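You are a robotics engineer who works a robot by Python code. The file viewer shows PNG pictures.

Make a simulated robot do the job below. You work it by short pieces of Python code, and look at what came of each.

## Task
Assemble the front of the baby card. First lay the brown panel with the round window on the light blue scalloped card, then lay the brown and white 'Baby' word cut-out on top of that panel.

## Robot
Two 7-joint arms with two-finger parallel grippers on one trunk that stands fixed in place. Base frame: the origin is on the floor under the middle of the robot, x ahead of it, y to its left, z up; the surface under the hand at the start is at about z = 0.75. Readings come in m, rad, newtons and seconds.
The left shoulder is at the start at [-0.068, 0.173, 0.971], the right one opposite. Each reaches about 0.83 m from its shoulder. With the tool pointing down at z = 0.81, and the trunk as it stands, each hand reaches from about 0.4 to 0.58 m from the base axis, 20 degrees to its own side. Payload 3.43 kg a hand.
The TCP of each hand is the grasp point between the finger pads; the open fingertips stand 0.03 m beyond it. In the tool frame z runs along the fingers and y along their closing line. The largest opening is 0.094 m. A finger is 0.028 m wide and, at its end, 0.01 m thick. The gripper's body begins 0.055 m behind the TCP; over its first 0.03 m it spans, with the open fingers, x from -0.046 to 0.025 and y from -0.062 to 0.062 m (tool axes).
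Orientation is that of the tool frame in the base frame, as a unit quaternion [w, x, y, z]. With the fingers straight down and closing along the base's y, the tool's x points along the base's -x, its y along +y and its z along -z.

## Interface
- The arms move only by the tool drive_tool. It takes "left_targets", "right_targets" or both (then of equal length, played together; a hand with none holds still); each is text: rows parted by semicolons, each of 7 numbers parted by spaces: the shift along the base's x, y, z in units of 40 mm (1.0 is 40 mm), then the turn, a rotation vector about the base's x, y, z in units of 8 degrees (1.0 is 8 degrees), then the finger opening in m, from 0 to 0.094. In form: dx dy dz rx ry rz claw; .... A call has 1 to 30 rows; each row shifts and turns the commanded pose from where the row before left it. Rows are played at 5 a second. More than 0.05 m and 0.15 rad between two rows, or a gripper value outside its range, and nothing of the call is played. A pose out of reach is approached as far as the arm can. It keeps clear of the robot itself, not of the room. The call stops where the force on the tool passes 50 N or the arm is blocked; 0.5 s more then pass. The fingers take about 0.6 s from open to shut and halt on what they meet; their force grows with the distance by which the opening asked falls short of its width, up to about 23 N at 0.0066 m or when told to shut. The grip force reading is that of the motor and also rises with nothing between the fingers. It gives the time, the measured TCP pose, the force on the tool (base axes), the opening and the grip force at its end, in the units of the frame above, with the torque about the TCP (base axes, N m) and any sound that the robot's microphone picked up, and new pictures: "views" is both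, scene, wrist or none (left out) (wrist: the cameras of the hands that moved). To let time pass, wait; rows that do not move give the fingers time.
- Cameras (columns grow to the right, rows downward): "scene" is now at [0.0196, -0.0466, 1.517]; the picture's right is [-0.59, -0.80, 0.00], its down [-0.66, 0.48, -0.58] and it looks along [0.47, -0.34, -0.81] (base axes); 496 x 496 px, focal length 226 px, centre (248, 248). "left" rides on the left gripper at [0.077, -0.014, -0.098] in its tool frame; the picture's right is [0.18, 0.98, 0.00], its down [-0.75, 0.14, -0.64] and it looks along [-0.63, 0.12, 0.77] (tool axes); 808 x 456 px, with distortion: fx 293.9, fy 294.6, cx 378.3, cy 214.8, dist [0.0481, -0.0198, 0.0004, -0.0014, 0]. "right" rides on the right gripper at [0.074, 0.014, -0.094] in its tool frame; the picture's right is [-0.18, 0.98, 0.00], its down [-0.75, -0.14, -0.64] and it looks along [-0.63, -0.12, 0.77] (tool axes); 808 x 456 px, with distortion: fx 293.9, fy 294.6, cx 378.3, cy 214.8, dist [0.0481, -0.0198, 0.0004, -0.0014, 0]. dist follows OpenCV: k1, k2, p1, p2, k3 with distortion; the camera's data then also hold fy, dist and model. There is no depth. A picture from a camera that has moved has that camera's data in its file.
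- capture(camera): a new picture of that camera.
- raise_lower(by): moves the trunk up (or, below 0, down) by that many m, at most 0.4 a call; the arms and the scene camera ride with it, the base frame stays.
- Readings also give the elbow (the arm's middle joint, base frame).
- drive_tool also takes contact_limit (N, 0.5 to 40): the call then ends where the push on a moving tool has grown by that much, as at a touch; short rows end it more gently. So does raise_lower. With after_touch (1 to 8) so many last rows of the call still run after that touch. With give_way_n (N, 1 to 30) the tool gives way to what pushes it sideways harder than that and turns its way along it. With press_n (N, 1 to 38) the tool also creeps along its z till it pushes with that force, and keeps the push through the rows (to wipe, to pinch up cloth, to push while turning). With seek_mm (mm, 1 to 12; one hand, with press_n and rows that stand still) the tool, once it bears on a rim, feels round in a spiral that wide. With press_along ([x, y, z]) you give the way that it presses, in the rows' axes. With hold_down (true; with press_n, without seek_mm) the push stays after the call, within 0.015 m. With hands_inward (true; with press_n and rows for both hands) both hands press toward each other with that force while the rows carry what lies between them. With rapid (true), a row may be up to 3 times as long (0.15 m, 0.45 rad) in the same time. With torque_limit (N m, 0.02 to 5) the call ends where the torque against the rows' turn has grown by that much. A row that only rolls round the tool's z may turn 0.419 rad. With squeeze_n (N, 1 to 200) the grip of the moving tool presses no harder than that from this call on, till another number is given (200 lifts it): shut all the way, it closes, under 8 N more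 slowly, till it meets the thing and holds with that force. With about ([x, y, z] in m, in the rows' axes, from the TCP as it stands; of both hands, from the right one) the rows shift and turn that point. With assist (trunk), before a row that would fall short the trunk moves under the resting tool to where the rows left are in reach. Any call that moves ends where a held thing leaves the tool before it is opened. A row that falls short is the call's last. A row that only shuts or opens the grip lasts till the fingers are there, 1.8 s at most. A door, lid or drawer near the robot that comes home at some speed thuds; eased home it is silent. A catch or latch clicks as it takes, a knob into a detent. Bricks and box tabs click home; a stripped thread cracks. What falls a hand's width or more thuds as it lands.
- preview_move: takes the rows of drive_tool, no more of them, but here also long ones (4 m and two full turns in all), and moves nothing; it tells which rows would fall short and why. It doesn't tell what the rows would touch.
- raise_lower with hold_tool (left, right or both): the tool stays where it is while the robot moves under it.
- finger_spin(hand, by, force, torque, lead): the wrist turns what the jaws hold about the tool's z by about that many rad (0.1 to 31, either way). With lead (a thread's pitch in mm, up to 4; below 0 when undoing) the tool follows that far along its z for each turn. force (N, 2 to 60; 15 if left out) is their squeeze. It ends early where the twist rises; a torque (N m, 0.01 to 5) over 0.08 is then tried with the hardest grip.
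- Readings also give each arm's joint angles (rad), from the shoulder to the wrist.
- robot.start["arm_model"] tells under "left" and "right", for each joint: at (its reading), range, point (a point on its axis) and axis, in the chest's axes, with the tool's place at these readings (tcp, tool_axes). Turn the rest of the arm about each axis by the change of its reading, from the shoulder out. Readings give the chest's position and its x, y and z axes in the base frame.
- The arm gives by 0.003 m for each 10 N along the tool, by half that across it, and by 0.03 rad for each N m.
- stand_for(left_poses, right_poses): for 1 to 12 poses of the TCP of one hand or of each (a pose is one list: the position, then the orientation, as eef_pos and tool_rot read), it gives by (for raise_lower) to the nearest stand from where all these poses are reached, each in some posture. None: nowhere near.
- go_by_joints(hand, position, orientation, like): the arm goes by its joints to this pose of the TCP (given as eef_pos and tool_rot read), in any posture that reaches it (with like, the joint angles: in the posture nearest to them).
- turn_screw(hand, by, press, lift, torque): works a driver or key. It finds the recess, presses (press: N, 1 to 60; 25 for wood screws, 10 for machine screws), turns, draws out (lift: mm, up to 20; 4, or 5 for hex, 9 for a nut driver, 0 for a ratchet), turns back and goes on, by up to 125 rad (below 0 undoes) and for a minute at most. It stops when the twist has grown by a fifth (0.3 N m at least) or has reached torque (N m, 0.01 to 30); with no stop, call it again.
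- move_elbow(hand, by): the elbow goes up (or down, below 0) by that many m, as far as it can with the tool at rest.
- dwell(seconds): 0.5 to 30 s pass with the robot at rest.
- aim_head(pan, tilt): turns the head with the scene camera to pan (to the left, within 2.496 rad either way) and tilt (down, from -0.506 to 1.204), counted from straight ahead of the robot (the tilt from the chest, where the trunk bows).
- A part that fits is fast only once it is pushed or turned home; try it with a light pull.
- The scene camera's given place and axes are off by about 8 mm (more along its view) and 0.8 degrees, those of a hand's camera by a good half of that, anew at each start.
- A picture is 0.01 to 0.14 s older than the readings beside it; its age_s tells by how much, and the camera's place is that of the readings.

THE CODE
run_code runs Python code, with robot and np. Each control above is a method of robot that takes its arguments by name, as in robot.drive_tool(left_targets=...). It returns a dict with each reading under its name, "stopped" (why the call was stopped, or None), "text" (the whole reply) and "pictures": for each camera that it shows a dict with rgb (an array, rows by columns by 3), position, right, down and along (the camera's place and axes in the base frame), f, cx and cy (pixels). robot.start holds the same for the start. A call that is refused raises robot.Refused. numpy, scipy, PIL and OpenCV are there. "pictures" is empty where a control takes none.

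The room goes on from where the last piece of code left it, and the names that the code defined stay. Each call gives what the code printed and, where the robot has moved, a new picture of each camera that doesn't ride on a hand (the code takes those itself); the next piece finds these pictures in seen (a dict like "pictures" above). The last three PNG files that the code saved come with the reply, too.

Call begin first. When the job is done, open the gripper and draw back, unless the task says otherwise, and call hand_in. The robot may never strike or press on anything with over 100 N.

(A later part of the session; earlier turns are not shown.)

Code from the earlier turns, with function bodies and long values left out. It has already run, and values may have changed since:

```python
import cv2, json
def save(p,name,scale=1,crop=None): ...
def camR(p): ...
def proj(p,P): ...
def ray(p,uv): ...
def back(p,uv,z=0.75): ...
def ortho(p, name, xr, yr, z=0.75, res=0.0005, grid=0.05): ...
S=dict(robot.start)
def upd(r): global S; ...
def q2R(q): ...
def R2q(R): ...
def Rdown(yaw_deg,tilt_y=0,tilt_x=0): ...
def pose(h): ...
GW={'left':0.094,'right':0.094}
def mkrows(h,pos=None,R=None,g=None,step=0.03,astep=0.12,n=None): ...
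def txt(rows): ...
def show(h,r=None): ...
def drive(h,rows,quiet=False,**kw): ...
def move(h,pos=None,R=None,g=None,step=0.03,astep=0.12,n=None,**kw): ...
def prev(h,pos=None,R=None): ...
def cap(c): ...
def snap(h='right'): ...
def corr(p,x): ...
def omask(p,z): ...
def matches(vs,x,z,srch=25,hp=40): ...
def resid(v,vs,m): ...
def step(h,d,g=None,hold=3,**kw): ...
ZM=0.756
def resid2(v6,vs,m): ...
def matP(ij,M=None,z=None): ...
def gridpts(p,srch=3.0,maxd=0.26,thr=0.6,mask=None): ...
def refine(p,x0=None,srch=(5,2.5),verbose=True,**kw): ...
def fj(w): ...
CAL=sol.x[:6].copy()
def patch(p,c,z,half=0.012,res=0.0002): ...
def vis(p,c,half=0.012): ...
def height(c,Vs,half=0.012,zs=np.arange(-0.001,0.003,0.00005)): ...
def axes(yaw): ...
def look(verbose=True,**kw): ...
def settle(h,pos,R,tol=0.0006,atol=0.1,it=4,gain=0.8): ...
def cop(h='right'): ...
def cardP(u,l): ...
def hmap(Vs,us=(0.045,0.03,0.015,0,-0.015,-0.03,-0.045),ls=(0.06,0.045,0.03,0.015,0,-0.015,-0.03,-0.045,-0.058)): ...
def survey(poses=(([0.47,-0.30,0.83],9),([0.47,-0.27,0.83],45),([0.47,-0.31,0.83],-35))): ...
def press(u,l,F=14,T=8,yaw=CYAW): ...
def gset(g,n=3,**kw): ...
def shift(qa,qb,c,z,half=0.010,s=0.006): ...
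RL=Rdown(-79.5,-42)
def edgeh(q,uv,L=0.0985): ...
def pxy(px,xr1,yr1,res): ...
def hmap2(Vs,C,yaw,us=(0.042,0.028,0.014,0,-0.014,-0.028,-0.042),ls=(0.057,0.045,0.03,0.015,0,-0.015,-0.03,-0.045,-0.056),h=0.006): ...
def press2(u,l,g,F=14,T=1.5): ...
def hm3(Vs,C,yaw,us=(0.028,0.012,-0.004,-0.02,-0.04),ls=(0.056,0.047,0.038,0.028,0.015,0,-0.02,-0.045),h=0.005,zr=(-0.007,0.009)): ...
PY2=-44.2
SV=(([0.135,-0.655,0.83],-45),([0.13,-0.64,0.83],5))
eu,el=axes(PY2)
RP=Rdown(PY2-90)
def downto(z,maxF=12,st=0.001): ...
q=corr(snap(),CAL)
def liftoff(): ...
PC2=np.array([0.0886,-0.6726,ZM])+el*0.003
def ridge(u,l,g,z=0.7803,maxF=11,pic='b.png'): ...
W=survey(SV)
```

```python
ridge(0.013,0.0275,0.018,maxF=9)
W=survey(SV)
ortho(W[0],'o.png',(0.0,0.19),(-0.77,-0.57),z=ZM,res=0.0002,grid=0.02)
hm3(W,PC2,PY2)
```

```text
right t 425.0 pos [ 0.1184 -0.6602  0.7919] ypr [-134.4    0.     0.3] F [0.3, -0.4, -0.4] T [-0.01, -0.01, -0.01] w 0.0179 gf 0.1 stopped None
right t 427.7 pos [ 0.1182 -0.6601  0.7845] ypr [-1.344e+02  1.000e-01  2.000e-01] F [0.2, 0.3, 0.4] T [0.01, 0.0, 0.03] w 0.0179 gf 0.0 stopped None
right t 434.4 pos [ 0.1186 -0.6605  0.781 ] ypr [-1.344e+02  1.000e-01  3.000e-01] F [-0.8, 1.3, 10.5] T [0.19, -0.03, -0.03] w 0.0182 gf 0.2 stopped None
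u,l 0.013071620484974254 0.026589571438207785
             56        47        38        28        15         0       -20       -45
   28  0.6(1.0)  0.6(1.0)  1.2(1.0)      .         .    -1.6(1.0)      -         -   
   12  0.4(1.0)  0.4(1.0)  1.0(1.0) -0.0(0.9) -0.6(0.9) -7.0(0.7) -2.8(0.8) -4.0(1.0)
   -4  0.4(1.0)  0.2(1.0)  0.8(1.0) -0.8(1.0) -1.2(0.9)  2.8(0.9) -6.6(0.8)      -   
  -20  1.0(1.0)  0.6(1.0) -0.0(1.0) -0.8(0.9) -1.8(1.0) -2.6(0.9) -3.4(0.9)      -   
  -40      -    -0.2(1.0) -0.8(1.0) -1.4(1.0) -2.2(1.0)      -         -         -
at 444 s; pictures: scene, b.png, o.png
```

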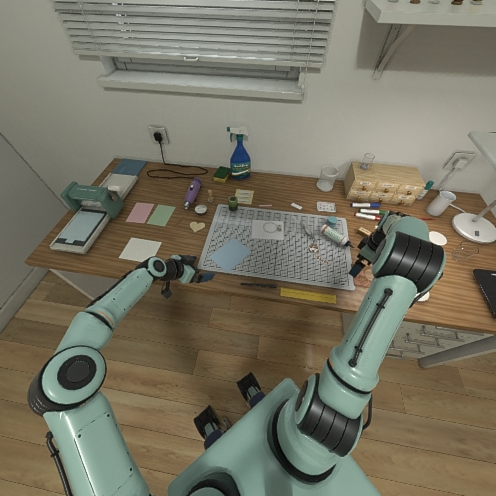

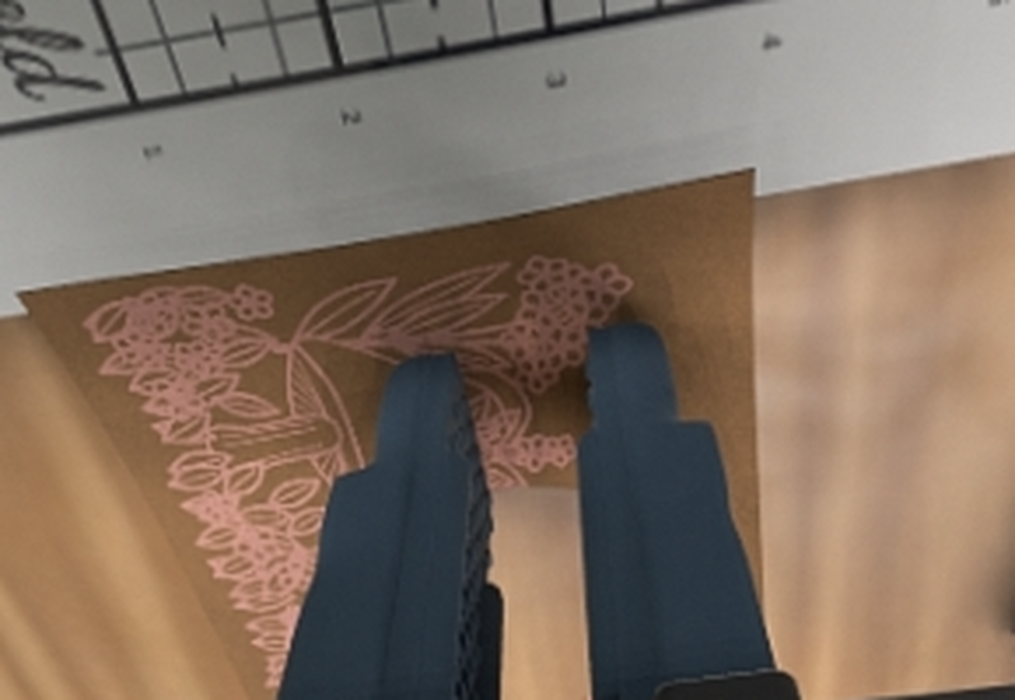

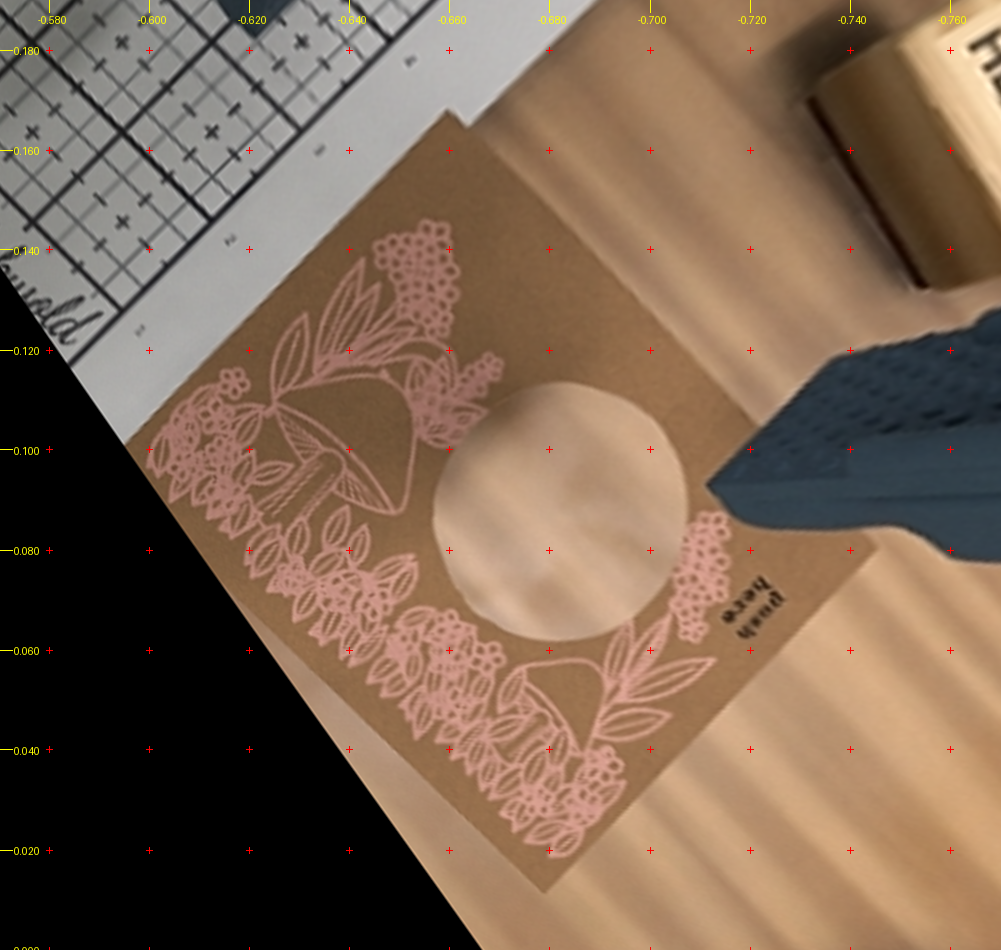

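```python
move('left',[0.40,-0.02,0.93],RL,g=0.094)
move('right',[0.30,-0.50,0.87],Rdown(-20),quiet=True)
move('right',[0.50,-0.30,0.86],Rdown(9),g=0.094); step('right',[0,0,0],hold=1,quiet=True)
qa=look()
ortho(qa,'o.png',(0.40,0.57),(-0.39,-0.20),z=ZM+0.0005,res=0.0002,grid=0.02)
move('right',[0.47,-0.30,0.87],Rdown(-80),g=0.094); step('right',[0,0,0],hold=1,quiet=True)
qb=look()
ortho(qb,'o2.png',(0.40,0.57),(-0.39,-0.20),z=ZM+0.0005,res=0.0002,grid=0.02)
```

```text
left t 445.7 pos [ 0.3994 -0.0209  0.9301] ypr [-79.6 -42.    0.4] F [0.6, -0.1, 0.5] T [-0.01, 0.05, 0.03] w 0.0937 gf 0.1 stopped None
right t 450.3 pos [ 0.5001 -0.2982  0.8603] ypr [ 8.8 -0.   0.3] F [1.5, -0.3, 0.0] T [-0.01, 0.01, 0.02] w 0.0936 gf 0.2 stopped None
14 med px 0.05 [  8.7  -0.6 -14.5   7.5   1.9 -10.5]
visual tcp [ 0.5008 -0.2987  0.8604] tip [ 0.5006 -0.2985  0.8301] [8.94 0.15 0.43]
right t 453.9 pos [ 0.4699 -0.3001  0.8694] ypr [-80.2  -0.1  -0.1] F [1.1, 0.3, 0.4] T [0.02, 0.01, 0.05] w 0.0936 gf 0.0 stopped None
10 med px 0.04 [  8.5  -0.8 -14.2   6.2   3.1  -8.6]
visual tcp [ 0.4692 -0.3008  0.8693] tip [ 0.4692 -0.3007  0.839 ] [-8.019e+01  1.700e-01  7.000e-02]
at 454 s; pictures: scene, o.png, o2.png
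```

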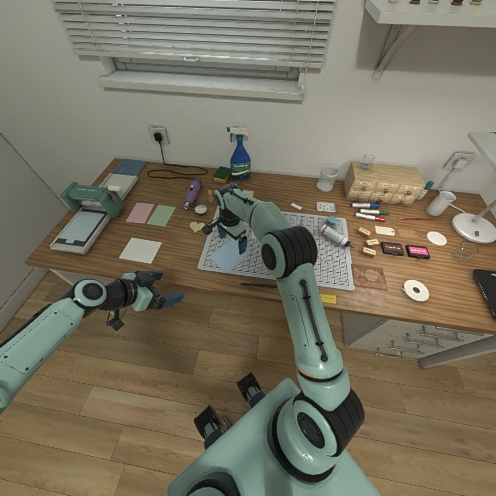

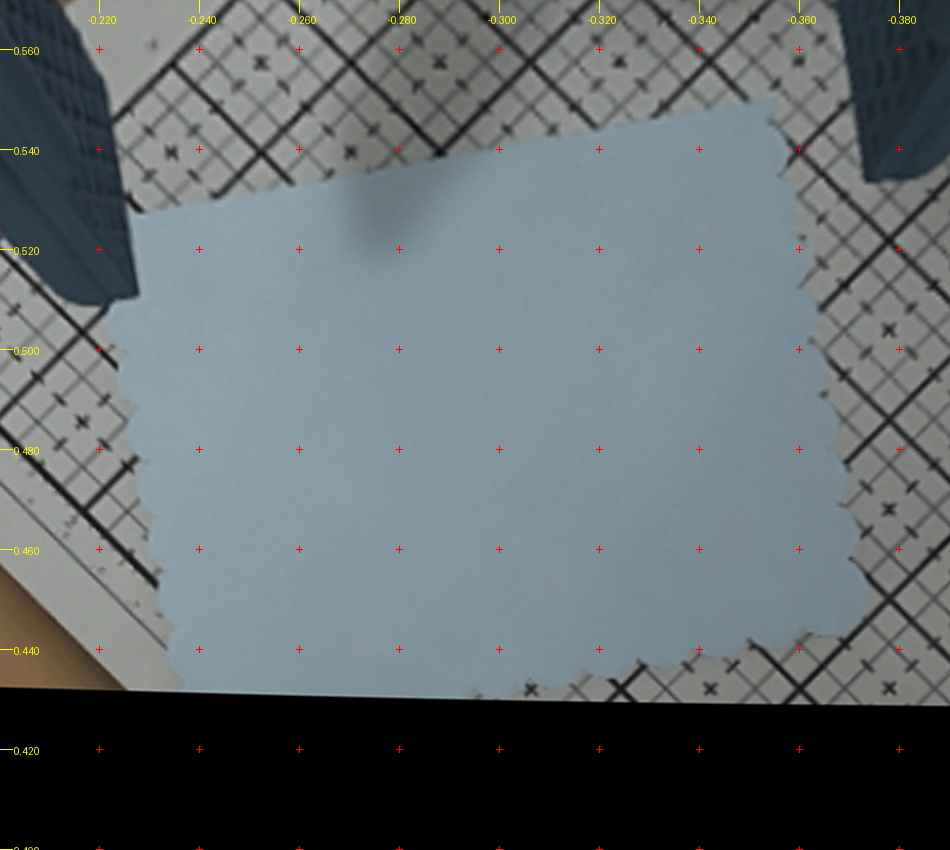

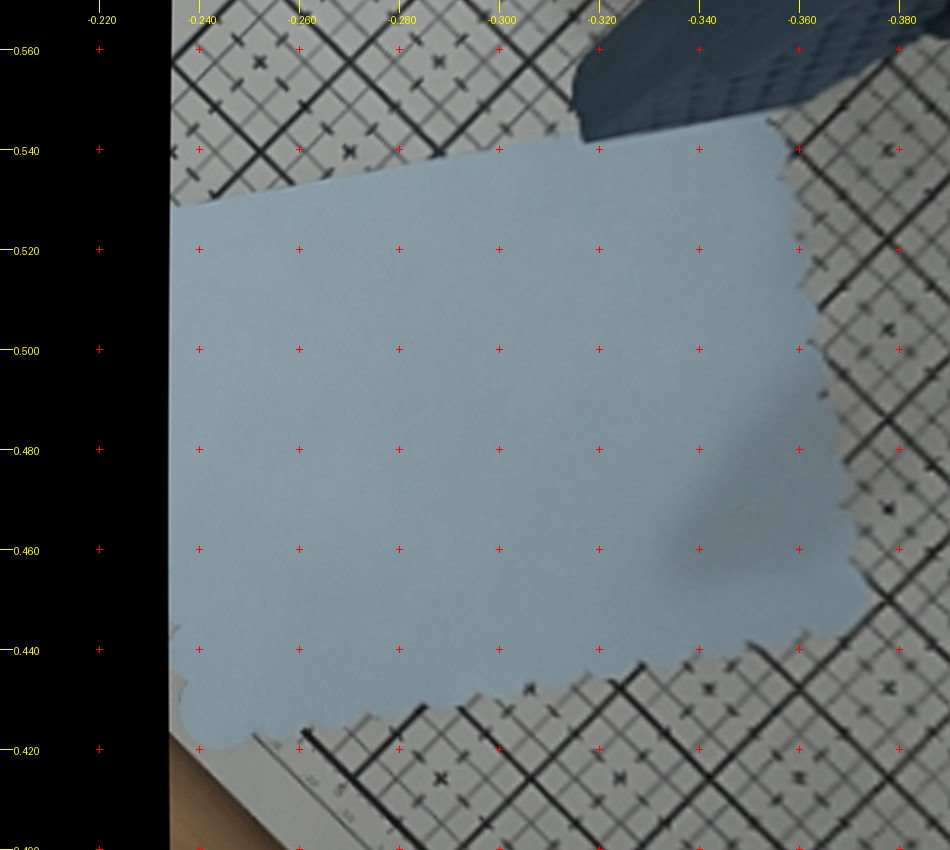

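```python
CARD=np.array([0.4846,-0.2966,ZM]); CYAW=10.25; cu,cl=axes(CYAW)
tg=np.array([0.0878,-0.6821])
move('right',[0.28,-0.52,0.87],Rdown(-110),g=0.002,quiet=True)
move('right',[tg[0],tg[1],0.83],RP,quiet=True)
move('right',[tg[0],tg[1],0.80],RP,quiet=True)
settle('right',[tg[0],tg[1],0.791],RP,it=3,gain=0.6)
q=corr(snap(),CAL)
save(q,'a.png',2.5,(130,0,600,270))
ortho(q,'o.png',(0.0,0.19),(-0.77,-0.57),z=ZM-0.0028,res=0.0002,grid=0.02)
```

```text
right t 462.4 pos [ 0.0868 -0.6829  0.7905] ypr [-1.346e+02  5.000e-01  1.000e-01] F [0.1, -1.7, 0.6] T [-0.03, -0.02, -0.02] w 0.0021 gf 0.0 stopped None
at 462 s; pictures: scene, a.png, o.png
```

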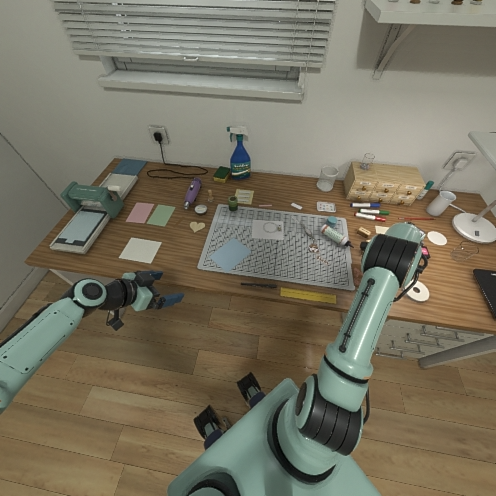

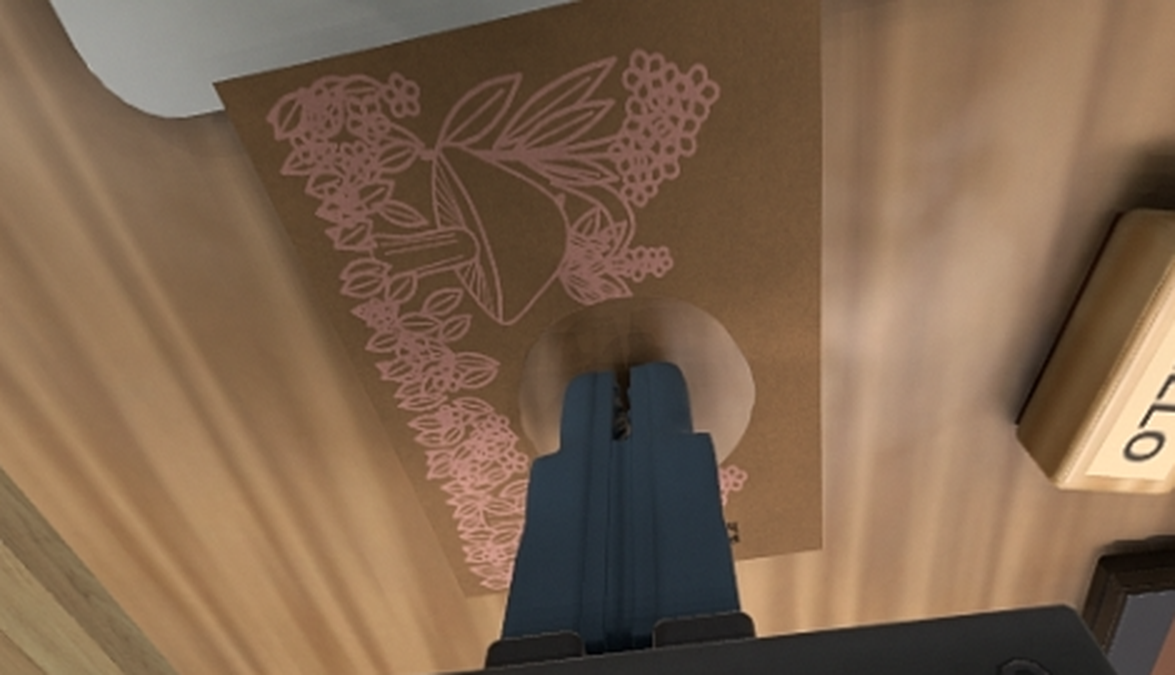

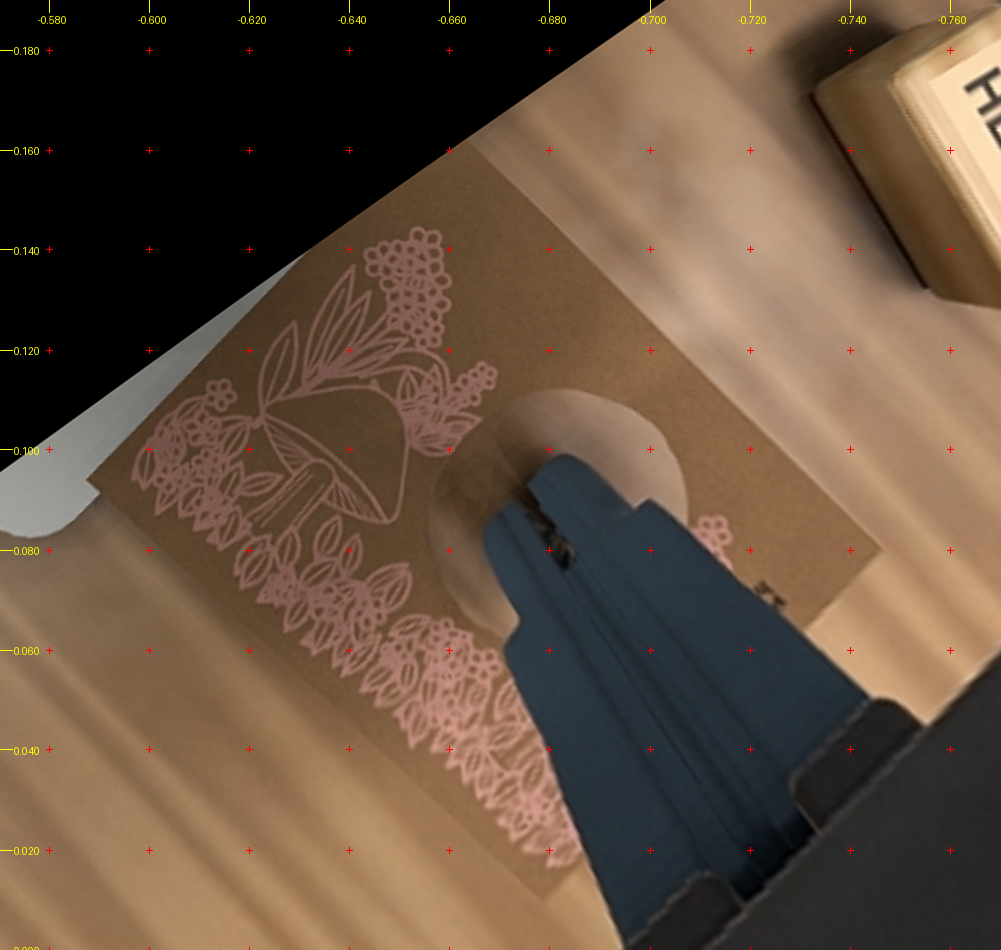

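```python
P,R=pose('right'); d=np.array([0.0871,-0.6809,0.7815])-P
rv=np.degrees((RP*R.inv()).as_rotvec())*0.6
r=drive('right',[list(d/5/0.04)+list(rv/5/8)+[GW['right']]]*5+[[0]*6+[GW['right']]]*2,contact_limit=3)
q=corr(snap(),CAL); save(q,'a0.png',2.5,(130,0,600,270))
for g in (0.008,0.0118,0.0152):
    gset(g,4)
qi=corr(snap(),CAL)
r=drive('right',[[0,0,0.0015/0.04,0,0,0,GW['right']]]*6+[[0,0,0.0025/0.04,0,0,0,GW['right']]]*8+[[0]*6+[GW['right']]]*3)
q=corr(snap(),CAL)
save(qi,'a.png',2.5,(130,0,600,270)); save(q,'b.png',2.5,(130,0,600,270))
```

```text
right t 464.0 pos [ 0.0881 -0.6791  0.7824] ypr [-1.343e+02 -1.000e-01 -4.000e-01] F [-0.7, 0.0, -1.0] T [-0.01, 0.0, 0.0] w 0.0021 gf 0.0 stopped None
right t 465.2 pos [ 0.0881 -0.6791  0.7824] ypr [-1.343e+02 -1.000e-01 -4.000e-01] F [0.4, 0.2, -0.6] T [-0.02, -0.01, 0.0] w 0.008 gf 0.1 stopped None
right t 466.2 pos [ 0.0881 -0.6791  0.7824] ypr [-1.343e+02 -1.000e-01 -4.000e-01] F [-0.3, 0.3, 0.9] T [0.0, 0.0, 0.02] w 0.0119 gf 0.0 stopped None
right t 467.2 pos [ 0.0881 -0.6791  0.7824] ypr [-1.343e+02 -1.000e-01 -4.000e-01] F [0.4, 0.2, 0.3] T [0.03, 0.01, 0.0] w 0.0137 gf 0.0 stopped None
right t 470.7 pos [ 0.0873 -0.6804  0.8105] ypr [-134.3   -0.    -0.3] F [-0.1, -0.3, 0.3] T [-0.02, 0.01, -0.01] w 0.0138 gf 0.0 stopped None
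at 471 s; pictures: scene, a0.png, a.png, b.png
```

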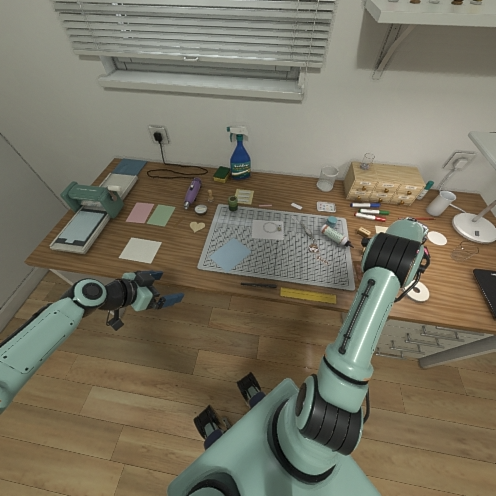

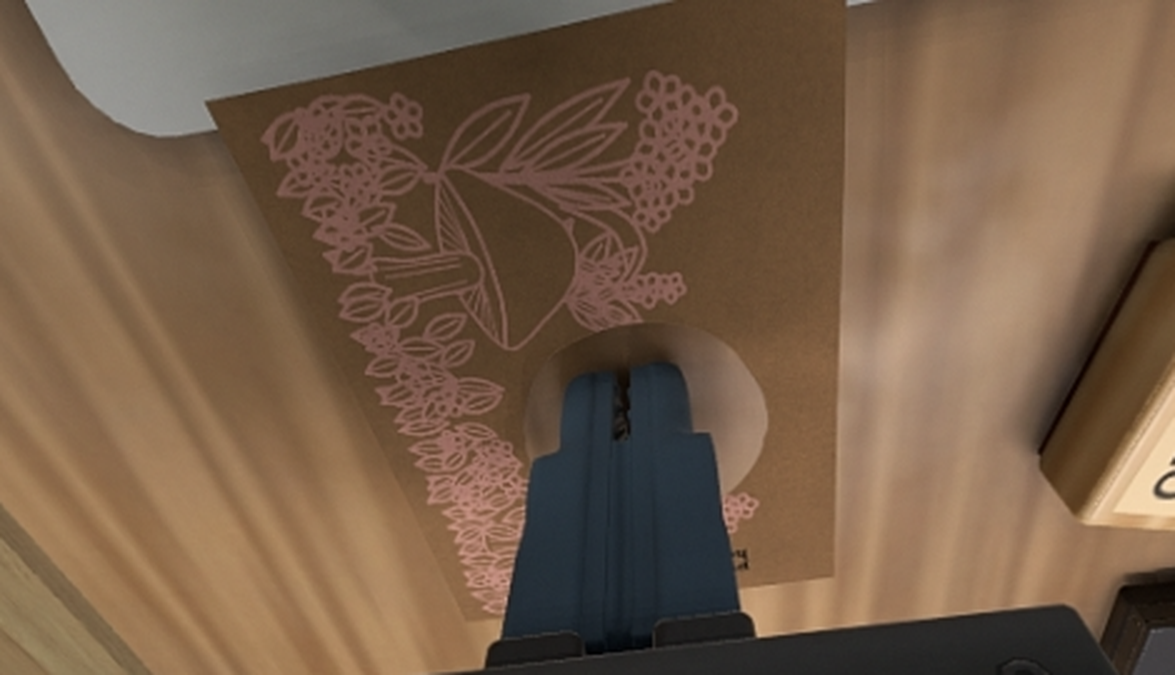

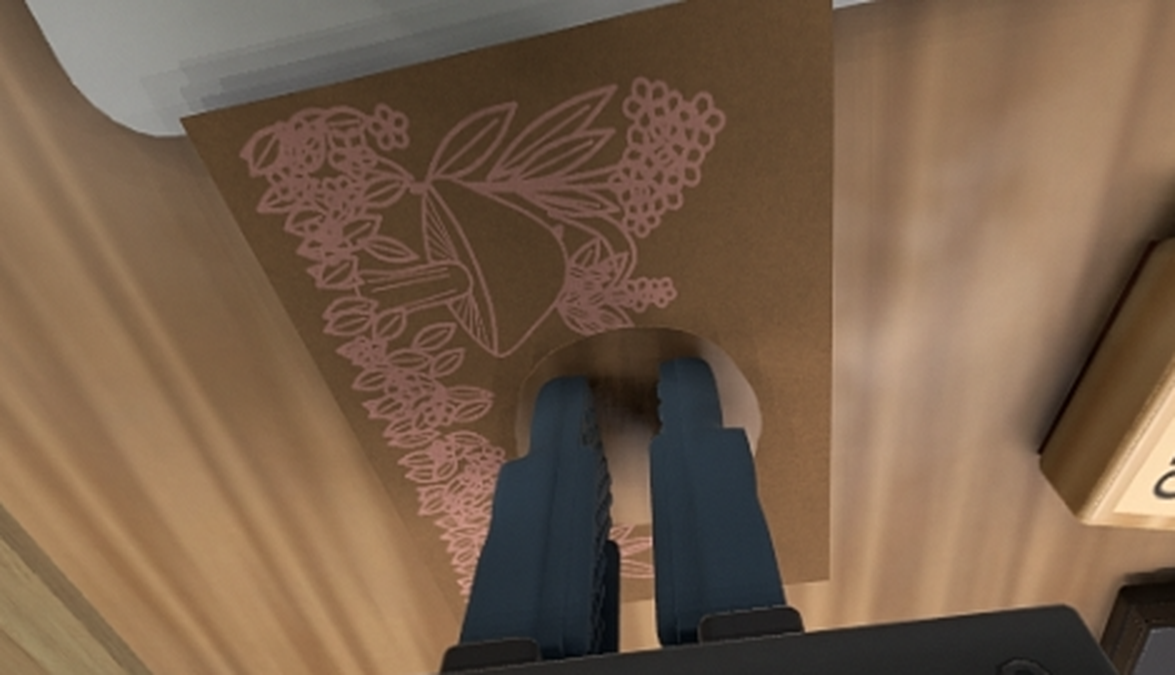

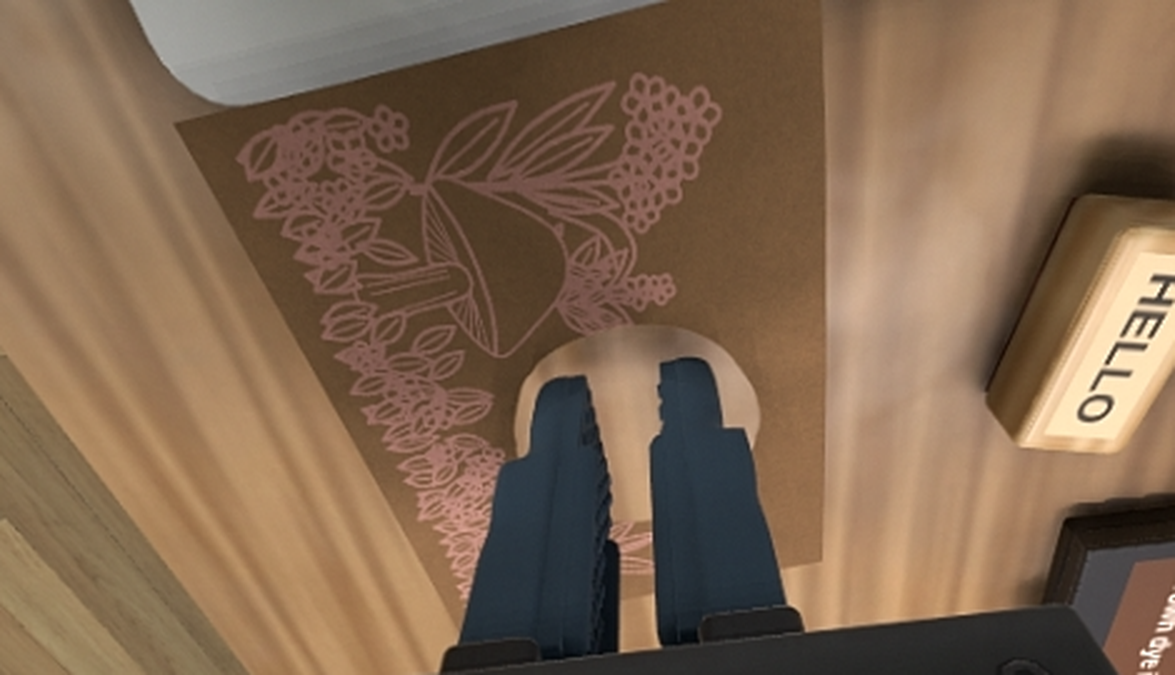

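```python
def imgdiff(a,b,box):
    A=cv2.cvtColor(np.asarray(a['rgb']).astype(np.uint8),cv2.COLOR_RGB2GRAY)[box[1]:box[3],box[0]:box[2]]
    B=cv2.cvtColor(np.asarray(b['rgb']).astype(np.uint8),cv2.COLOR_RGB2GRAY)[box[1]-8:box[3]+8,box[0]-8:box[2]+8]
    m=cv2.matchTemplate(B,A,cv2.TM_CCOEFF_NORMED); r,c=np.unravel_index(m.argmax(),m.shape); return c-8,r-8,round(float(m.max()),2)
q0=q
move('right',[0.14,-0.615,0.815],Rdown(-134.3),n=10)
q=snap(); print(imgdiff(q0,q,(240,45,300,100)),imgdiff(q0,q,(370,35,420,95)))
move('right',[0.27,-0.485,0.815],Rdown(-125),n=16)
q=snap(); print(imgdiff(q0,q,(240,45,300,100)),imgdiff(q0,q,(370,35,420,95)))
T3=CARD+cu*0.0089-cl*0.0091
move('right',[T3[0],T3[1],0.815],Rdown(CYAW-90),n=28)
step('right',[0,0,0],hold=2)
q=look(); print(imgdiff(q0,q,(240,45,300,100)),imgdiff(q0,q,(370,35,420,95)))
save(q,'a.png',1.5)
```

```text
right t 473.2 pos [ 0.14   -0.6153  0.8146] ypr [-1.342e+02 -1.000e-01  3.000e-01] F [-0.3, -0.6, -0.8] T [0.01, 0.03, 0.01] w 0.0138 gf 0.0 stopped None
(np.int64(0), np.int64(-1), 0.91) (np.int64(0), np.int64(-1), 0.96)
right t 476.9 pos [ 0.2703 -0.4845  0.8165] ypr [-125.2   -0.2   -0.2] F [-0.1, 0.3, 0.1] T [0.02, 0.03, 0.01] w 0.0138 gf 0.0 stopped None
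(np.int64(2), np.int64(7), 0.18) (np.int64(6), np.int64(7), 0.32)
right t 483.0 pos [ 0.4945 -0.3057  0.8129] ypr [-79.6   0.1  -0.2] F [-0.2, -0.4, 0.7] T [0.01, 0.03, 0.01] w 0.0138 gf 0.0 stopped None
right t 483.6 pos [ 0.4945 -0.3056  0.8126] ypr [-79.6   0.1  -0.2] F [0.5, 0.2, -0.4] T [0.02, 0.04, -0.02] w 0.0138 gf 0.1 stopped None
12 med px 0.06 [  9.2  -0.4 -14.5   6.7   2.5 -10.6]
visual tcp [ 0.4943 -0.3056  0.8129] tip [ 0.4942 -0.3054  0.7826] [-79.5    0.31  -0.1 ]
(np.int64(3), np.int64(6), 0.18) (np.int64(7), np.int64(6), 0.34)
at 484 s; pictures: scene, a.png
```

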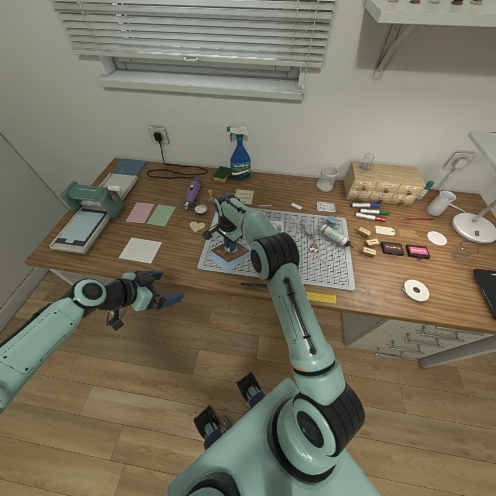

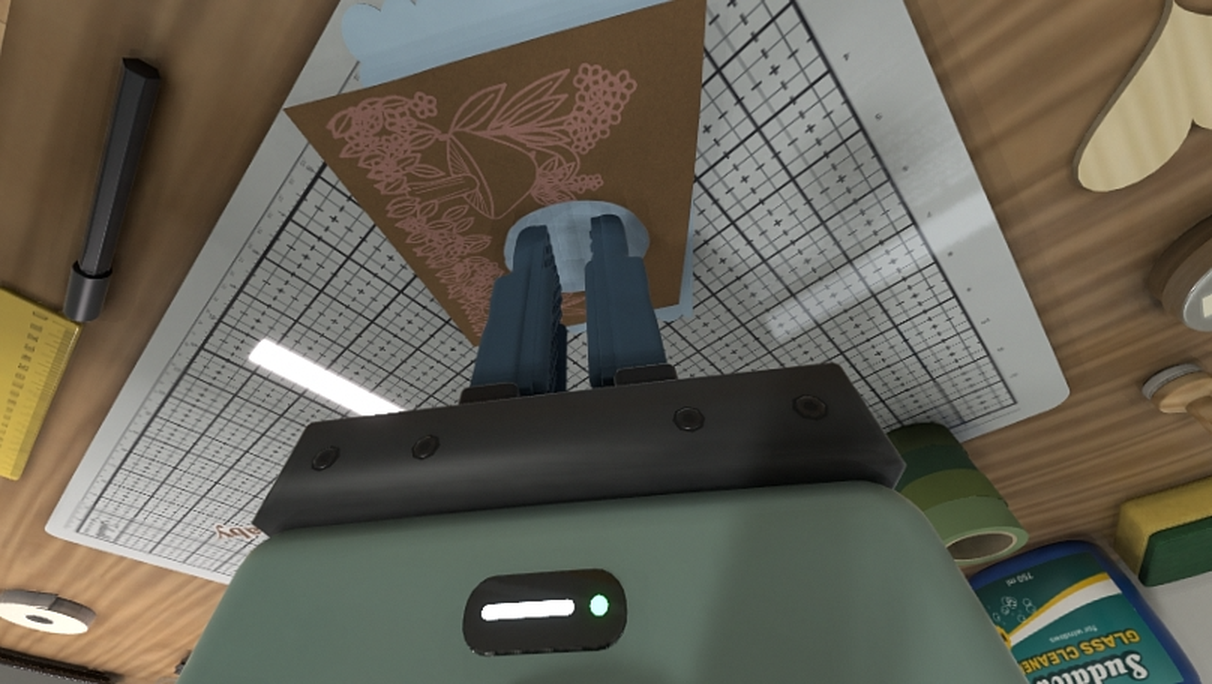

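```python
def cornerh(q,uv,L):
    C=q['vp']+q['vR'].apply([-0.001,-0.001,0.028]); d=ray(q,uv)[0]; o=q['position']-C
    b=o@d; disc=b*b-(o@o-L*L)
    if disc<0: return None
    return [np.round((q['position']+d*t-[0,0,ZM]),4) for t in (-b-np.sqrt(disc),-b+np.sqrt(disc))]
print('TR',cornerh(q,(452.5,201.8),0.0666)); print('BL',cornerh(q,(189.0,72.0),0.0933))
d=np.array([T3[0],T3[1],0.802])-q['vp']
r=drive('right',[list(d/7/0.04)+[0,0,0,GW['right']]]*7+[[0]*6+[GW['right']]]*2)
q=look(); save(q,'a.png',2.5,(130,0,600,270))
pl=snap('left'); save(pl,'l.png',4,(300,90,640,290))
```

```text
TR [array([ 0.5166, -0.2818,  0.0862]), array([ 0.5422, -0.3442,  0.0037])]
BL [array([ 0.4361, -0.2465,  0.0715]), array([ 0.4158, -0.2555,  0.0376])]
right t 485.5 pos [ 0.4958 -0.3054  0.8003] ypr [-79.6   0.1  -0.2] F [0.8, -0.2, 1.1] T [0.01, 0.02, 0.0] w 0.0138 gf 0.1 stopped None
11 med px 0.04 [ 10.4  -0.7 -14.3   6.7   2.8 -10.4]
visual tcp [ 0.495  -0.3042  0.8004] tip [ 0.4949 -0.3041  0.7701] [-79.51   0.33  -0.1 ]
at 486 s; pictures: scene, a.png, l.png
```

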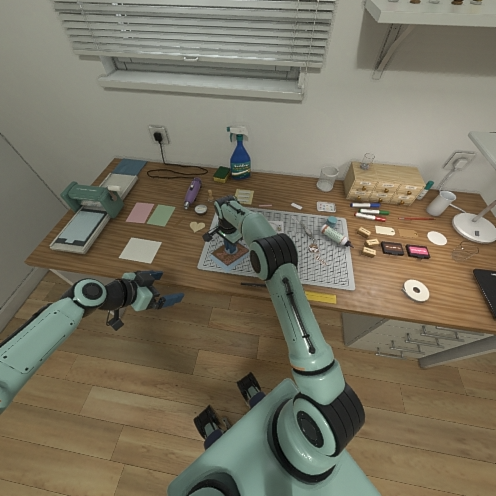

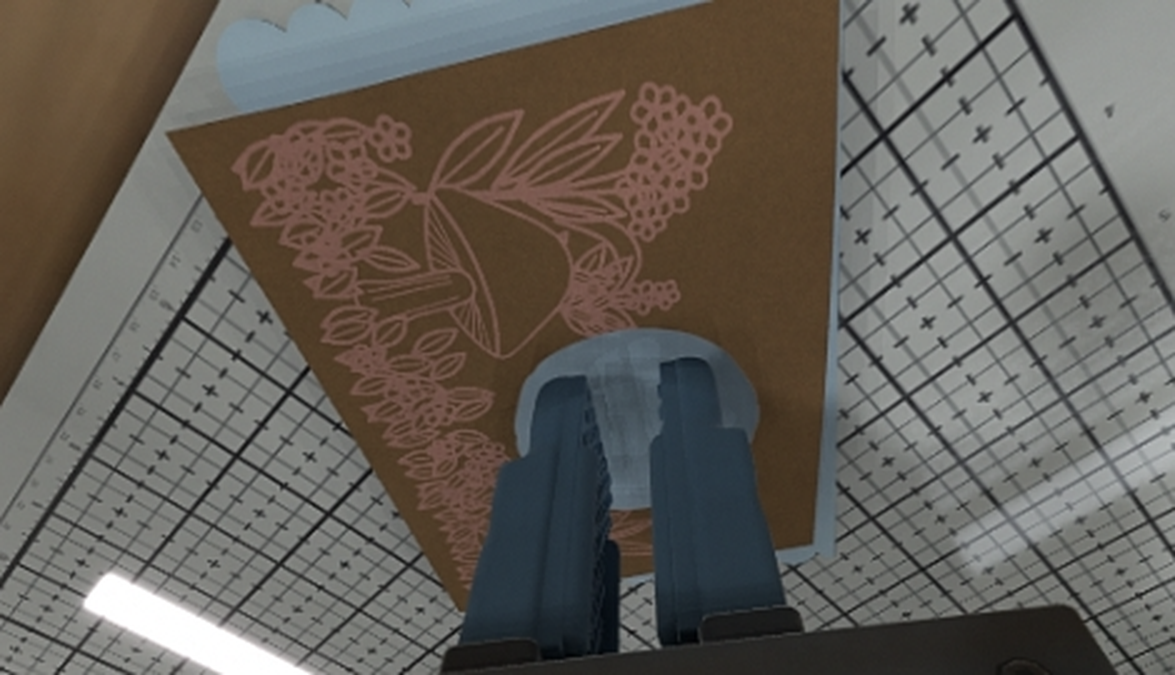

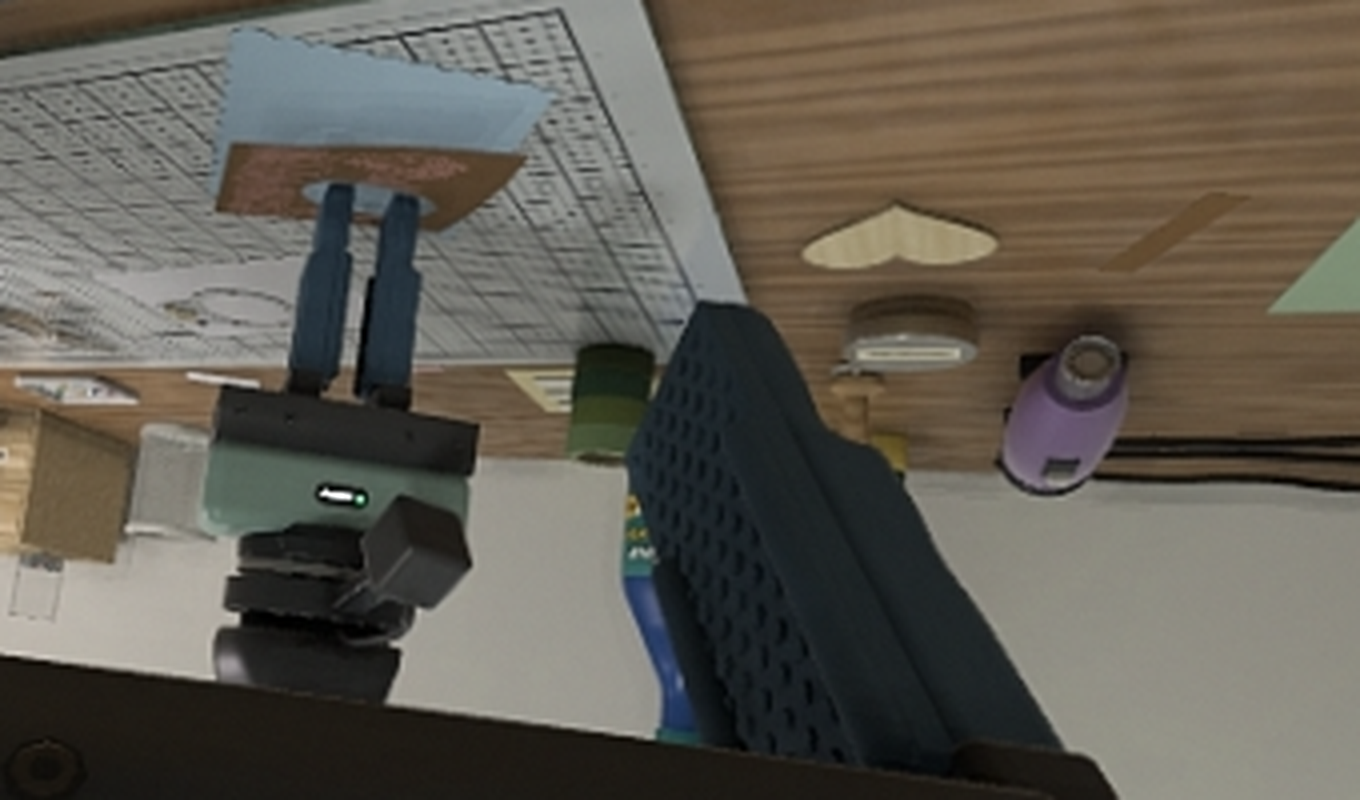

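```python
d=np.array([T3[0],T3[1],0.7895])-q['vp']
r=drive('right',[list(d/7/0.04)+[0,0,0,GW['right']]]*7+[[0]*6+[GW['right']]]*2)
q=look(); save(q,'a.png',2.5,(130,0,600,270)); print(T3)
ortho(q,'o.png',(0.40,0.57),(-0.39,-0.20),z=ZM+0.002,res=0.0002,grid=0.02)
```

```text
right t 487.4 pos [ 0.4949 -0.305   0.7908] ypr [-79.6   0.1  -0.2] F [0.3, 0.0, -1.1] T [-0.01, -0.02, -0.04] w 0.0138 gf 0.1 stopped None
11 med px 0.04 [  9.7  -0.9 -14.5   6.5   2.2  -8.6]
visual tcp [ 0.4939 -0.3045  0.7912] tip [ 0.4939 -0.3044  0.7609] [-79.61   0.29  -0.09]
[ 0.49497725 -0.30397107  0.756     ]
at 487 s; pictures: scene, a.png, o.png
```

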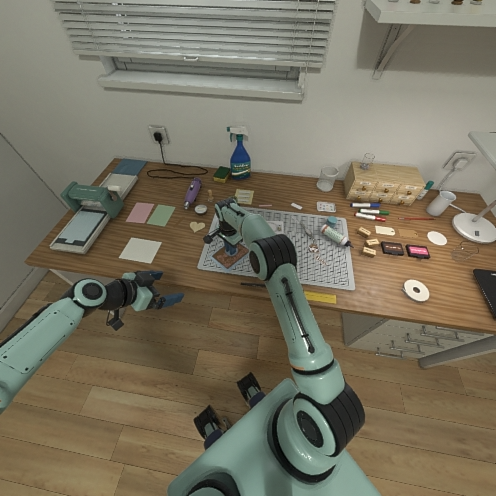

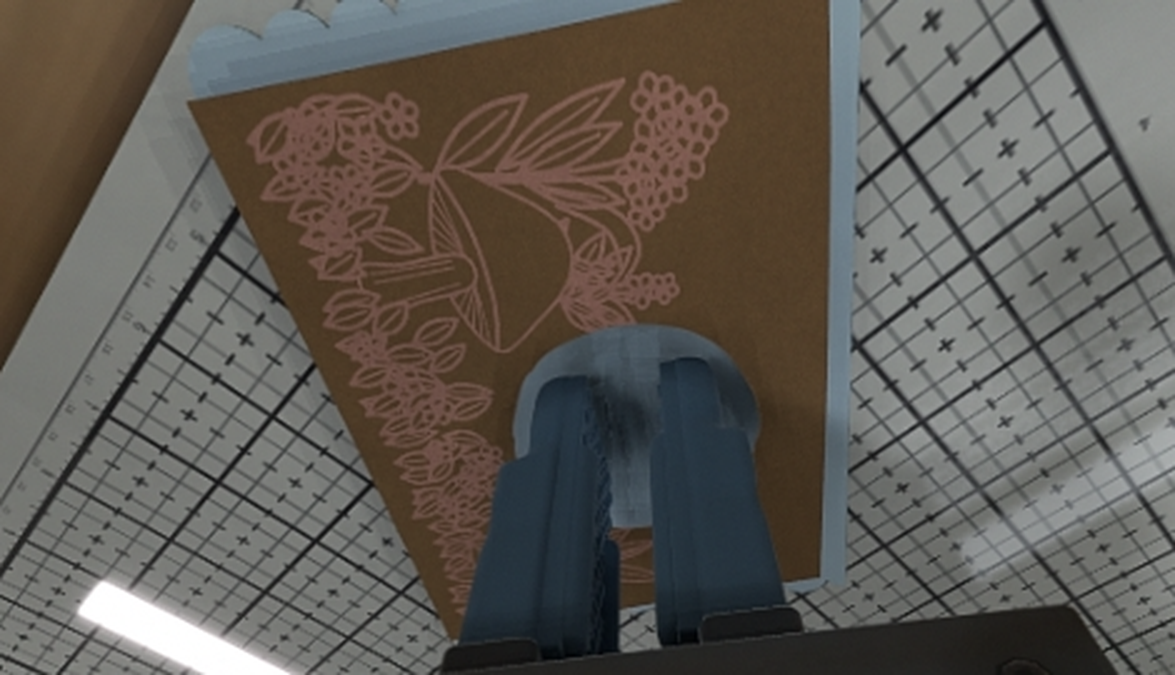

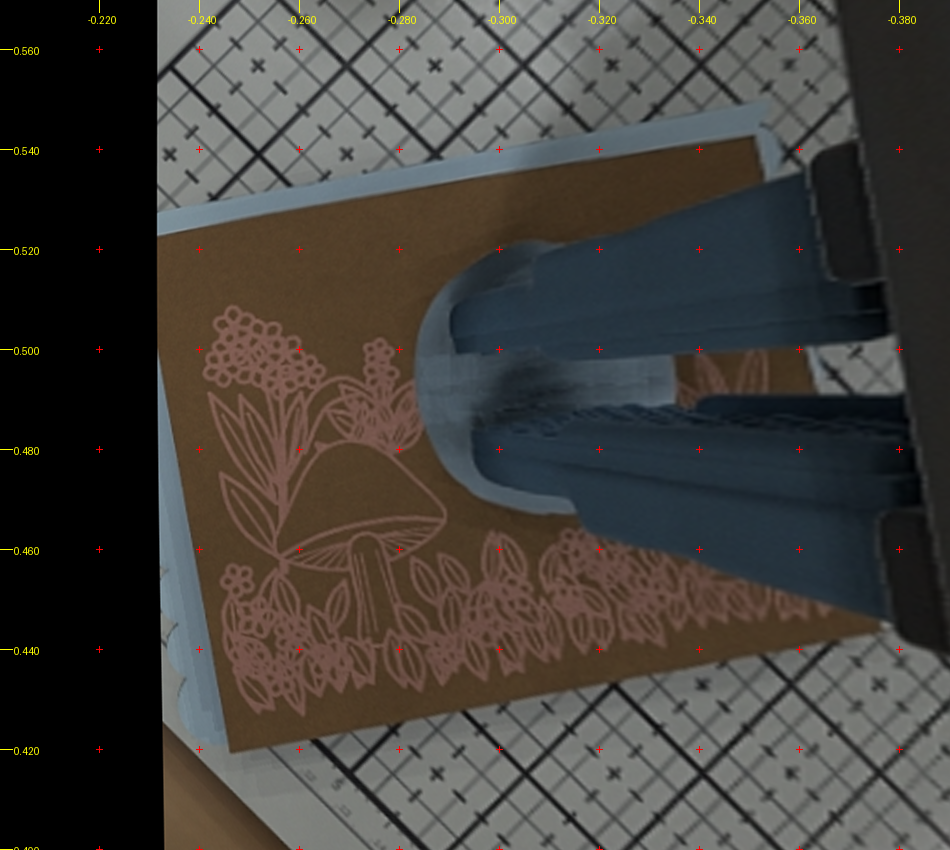

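```python
d=np.array([0.001,0.0008,-0.0028])
r=drive('right',[list(d/3/0.04)+[0,0,0,GW['right']]]*3+[[0]*6+[GW['right']]]*2)
gset(0.004,5)
q=look(); save(q,'a.png',2.5,(130,0,600,270))
r=drive('right',[[0,0,0.002/0.04,0,0,0,GW['right']]]*6+[[0,0,0.008/0.04,0,0,0,GW['right']]]*3)
W=survey((([0.485,-0.30,0.845],10),([0.47,-0.27,0.83],45),([0.475,-0.31,0.83],-35)))
ortho(W[0],'o.png',(0.40,0.57),(-0.39,-0.20),z=ZM+0.001,res=0.0002,grid=0.02)
save(W[1],'b.png',2.5,(130,0,600,270))
hmap2(W,CARD,CYAW)
```

```text
right t 488.5 pos [ 0.4961 -0.3034  0.7861] ypr [-79.6   0.1  -0.2] F [0.8, -0.6, 0.4] T [0.03, 0.03, -0.03] w 0.0137 gf 0.1 stopped None
right t 490.0 pos [ 0.496  -0.3034  0.7861] ypr [-79.6   0.1  -0.2] F [-0.5, 0.2, -0.5] T [0.01, -0.03, 0.0] w 0.0035 gf 0.1 stopped None
13 med px 0.06 [ 10.   -0.7 -14.3   7.3   2.5  -9.8]
visual tcp [ 0.4952 -0.3026  0.7862] tip [ 0.4951 -0.3025  0.7559] [-79.54   0.31  -0.13]
right t 492.3 pos [ 0.4956 -0.3041  0.8234] ypr [-79.6   0.1  -0.2] F [0.5, 0.0, 0.5] T [0.03, 0.02, 0.02] w 0.0035 gf 0.0 stopped None
             57        45        30        15         0       -15       -30       -45       -56
   42  0.8(1.0)  5.8(1.0)  7.4(0.9)  6.2(0.9)  7.0(0.9)  6.4(0.9)  5.0(1.0)  4.2(0.9)  4.0(0.8)
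   28  1.2(1.0)  1.8(0.9)  2.0(0.9)  1.6(1.0)  1.4(1.0)  4.0(1.0)  0.8(1.0)  1.2(1.0)  1.0(1.0)
   14  1.2(1.0)  2.0(0.9)  2.4(0.9)  1.6(1.0)      .         .     0.8(1.0)  1.2(0.9)  1.0(1.0)
    0  1.4(0.9)  2.2(0.9)  2.4(1.0)  1.6(1.0)      .         .     1.0(1.0)  1.2(1.0)  1.2(0.9)
  -14  2.0(0.9)  2.2(1.0)  2.0(0.9)  1.4(1.0)  1.4(1.0)  1.2(1.0)  1.2(1.0)  1.2(1.0)  1.0(1.0)
  -28  1.2(1.0)  2.0(0.9)  1.8(1.0)  1.4(0.9)  1.4(1.0)  1.2(1.0)  1.2(1.0)  1.2(1.0)  1.2(1.0)
  -42  1.2(1.0)  0.8(1.0)  1.6(1.0)  1.4(1.0)  1.2(1.0)  1.2(1.0)  1.2(1.0)  1.2(1.0)      -
at 502 s; pictures: scene, a.png, o.png, b.png
```

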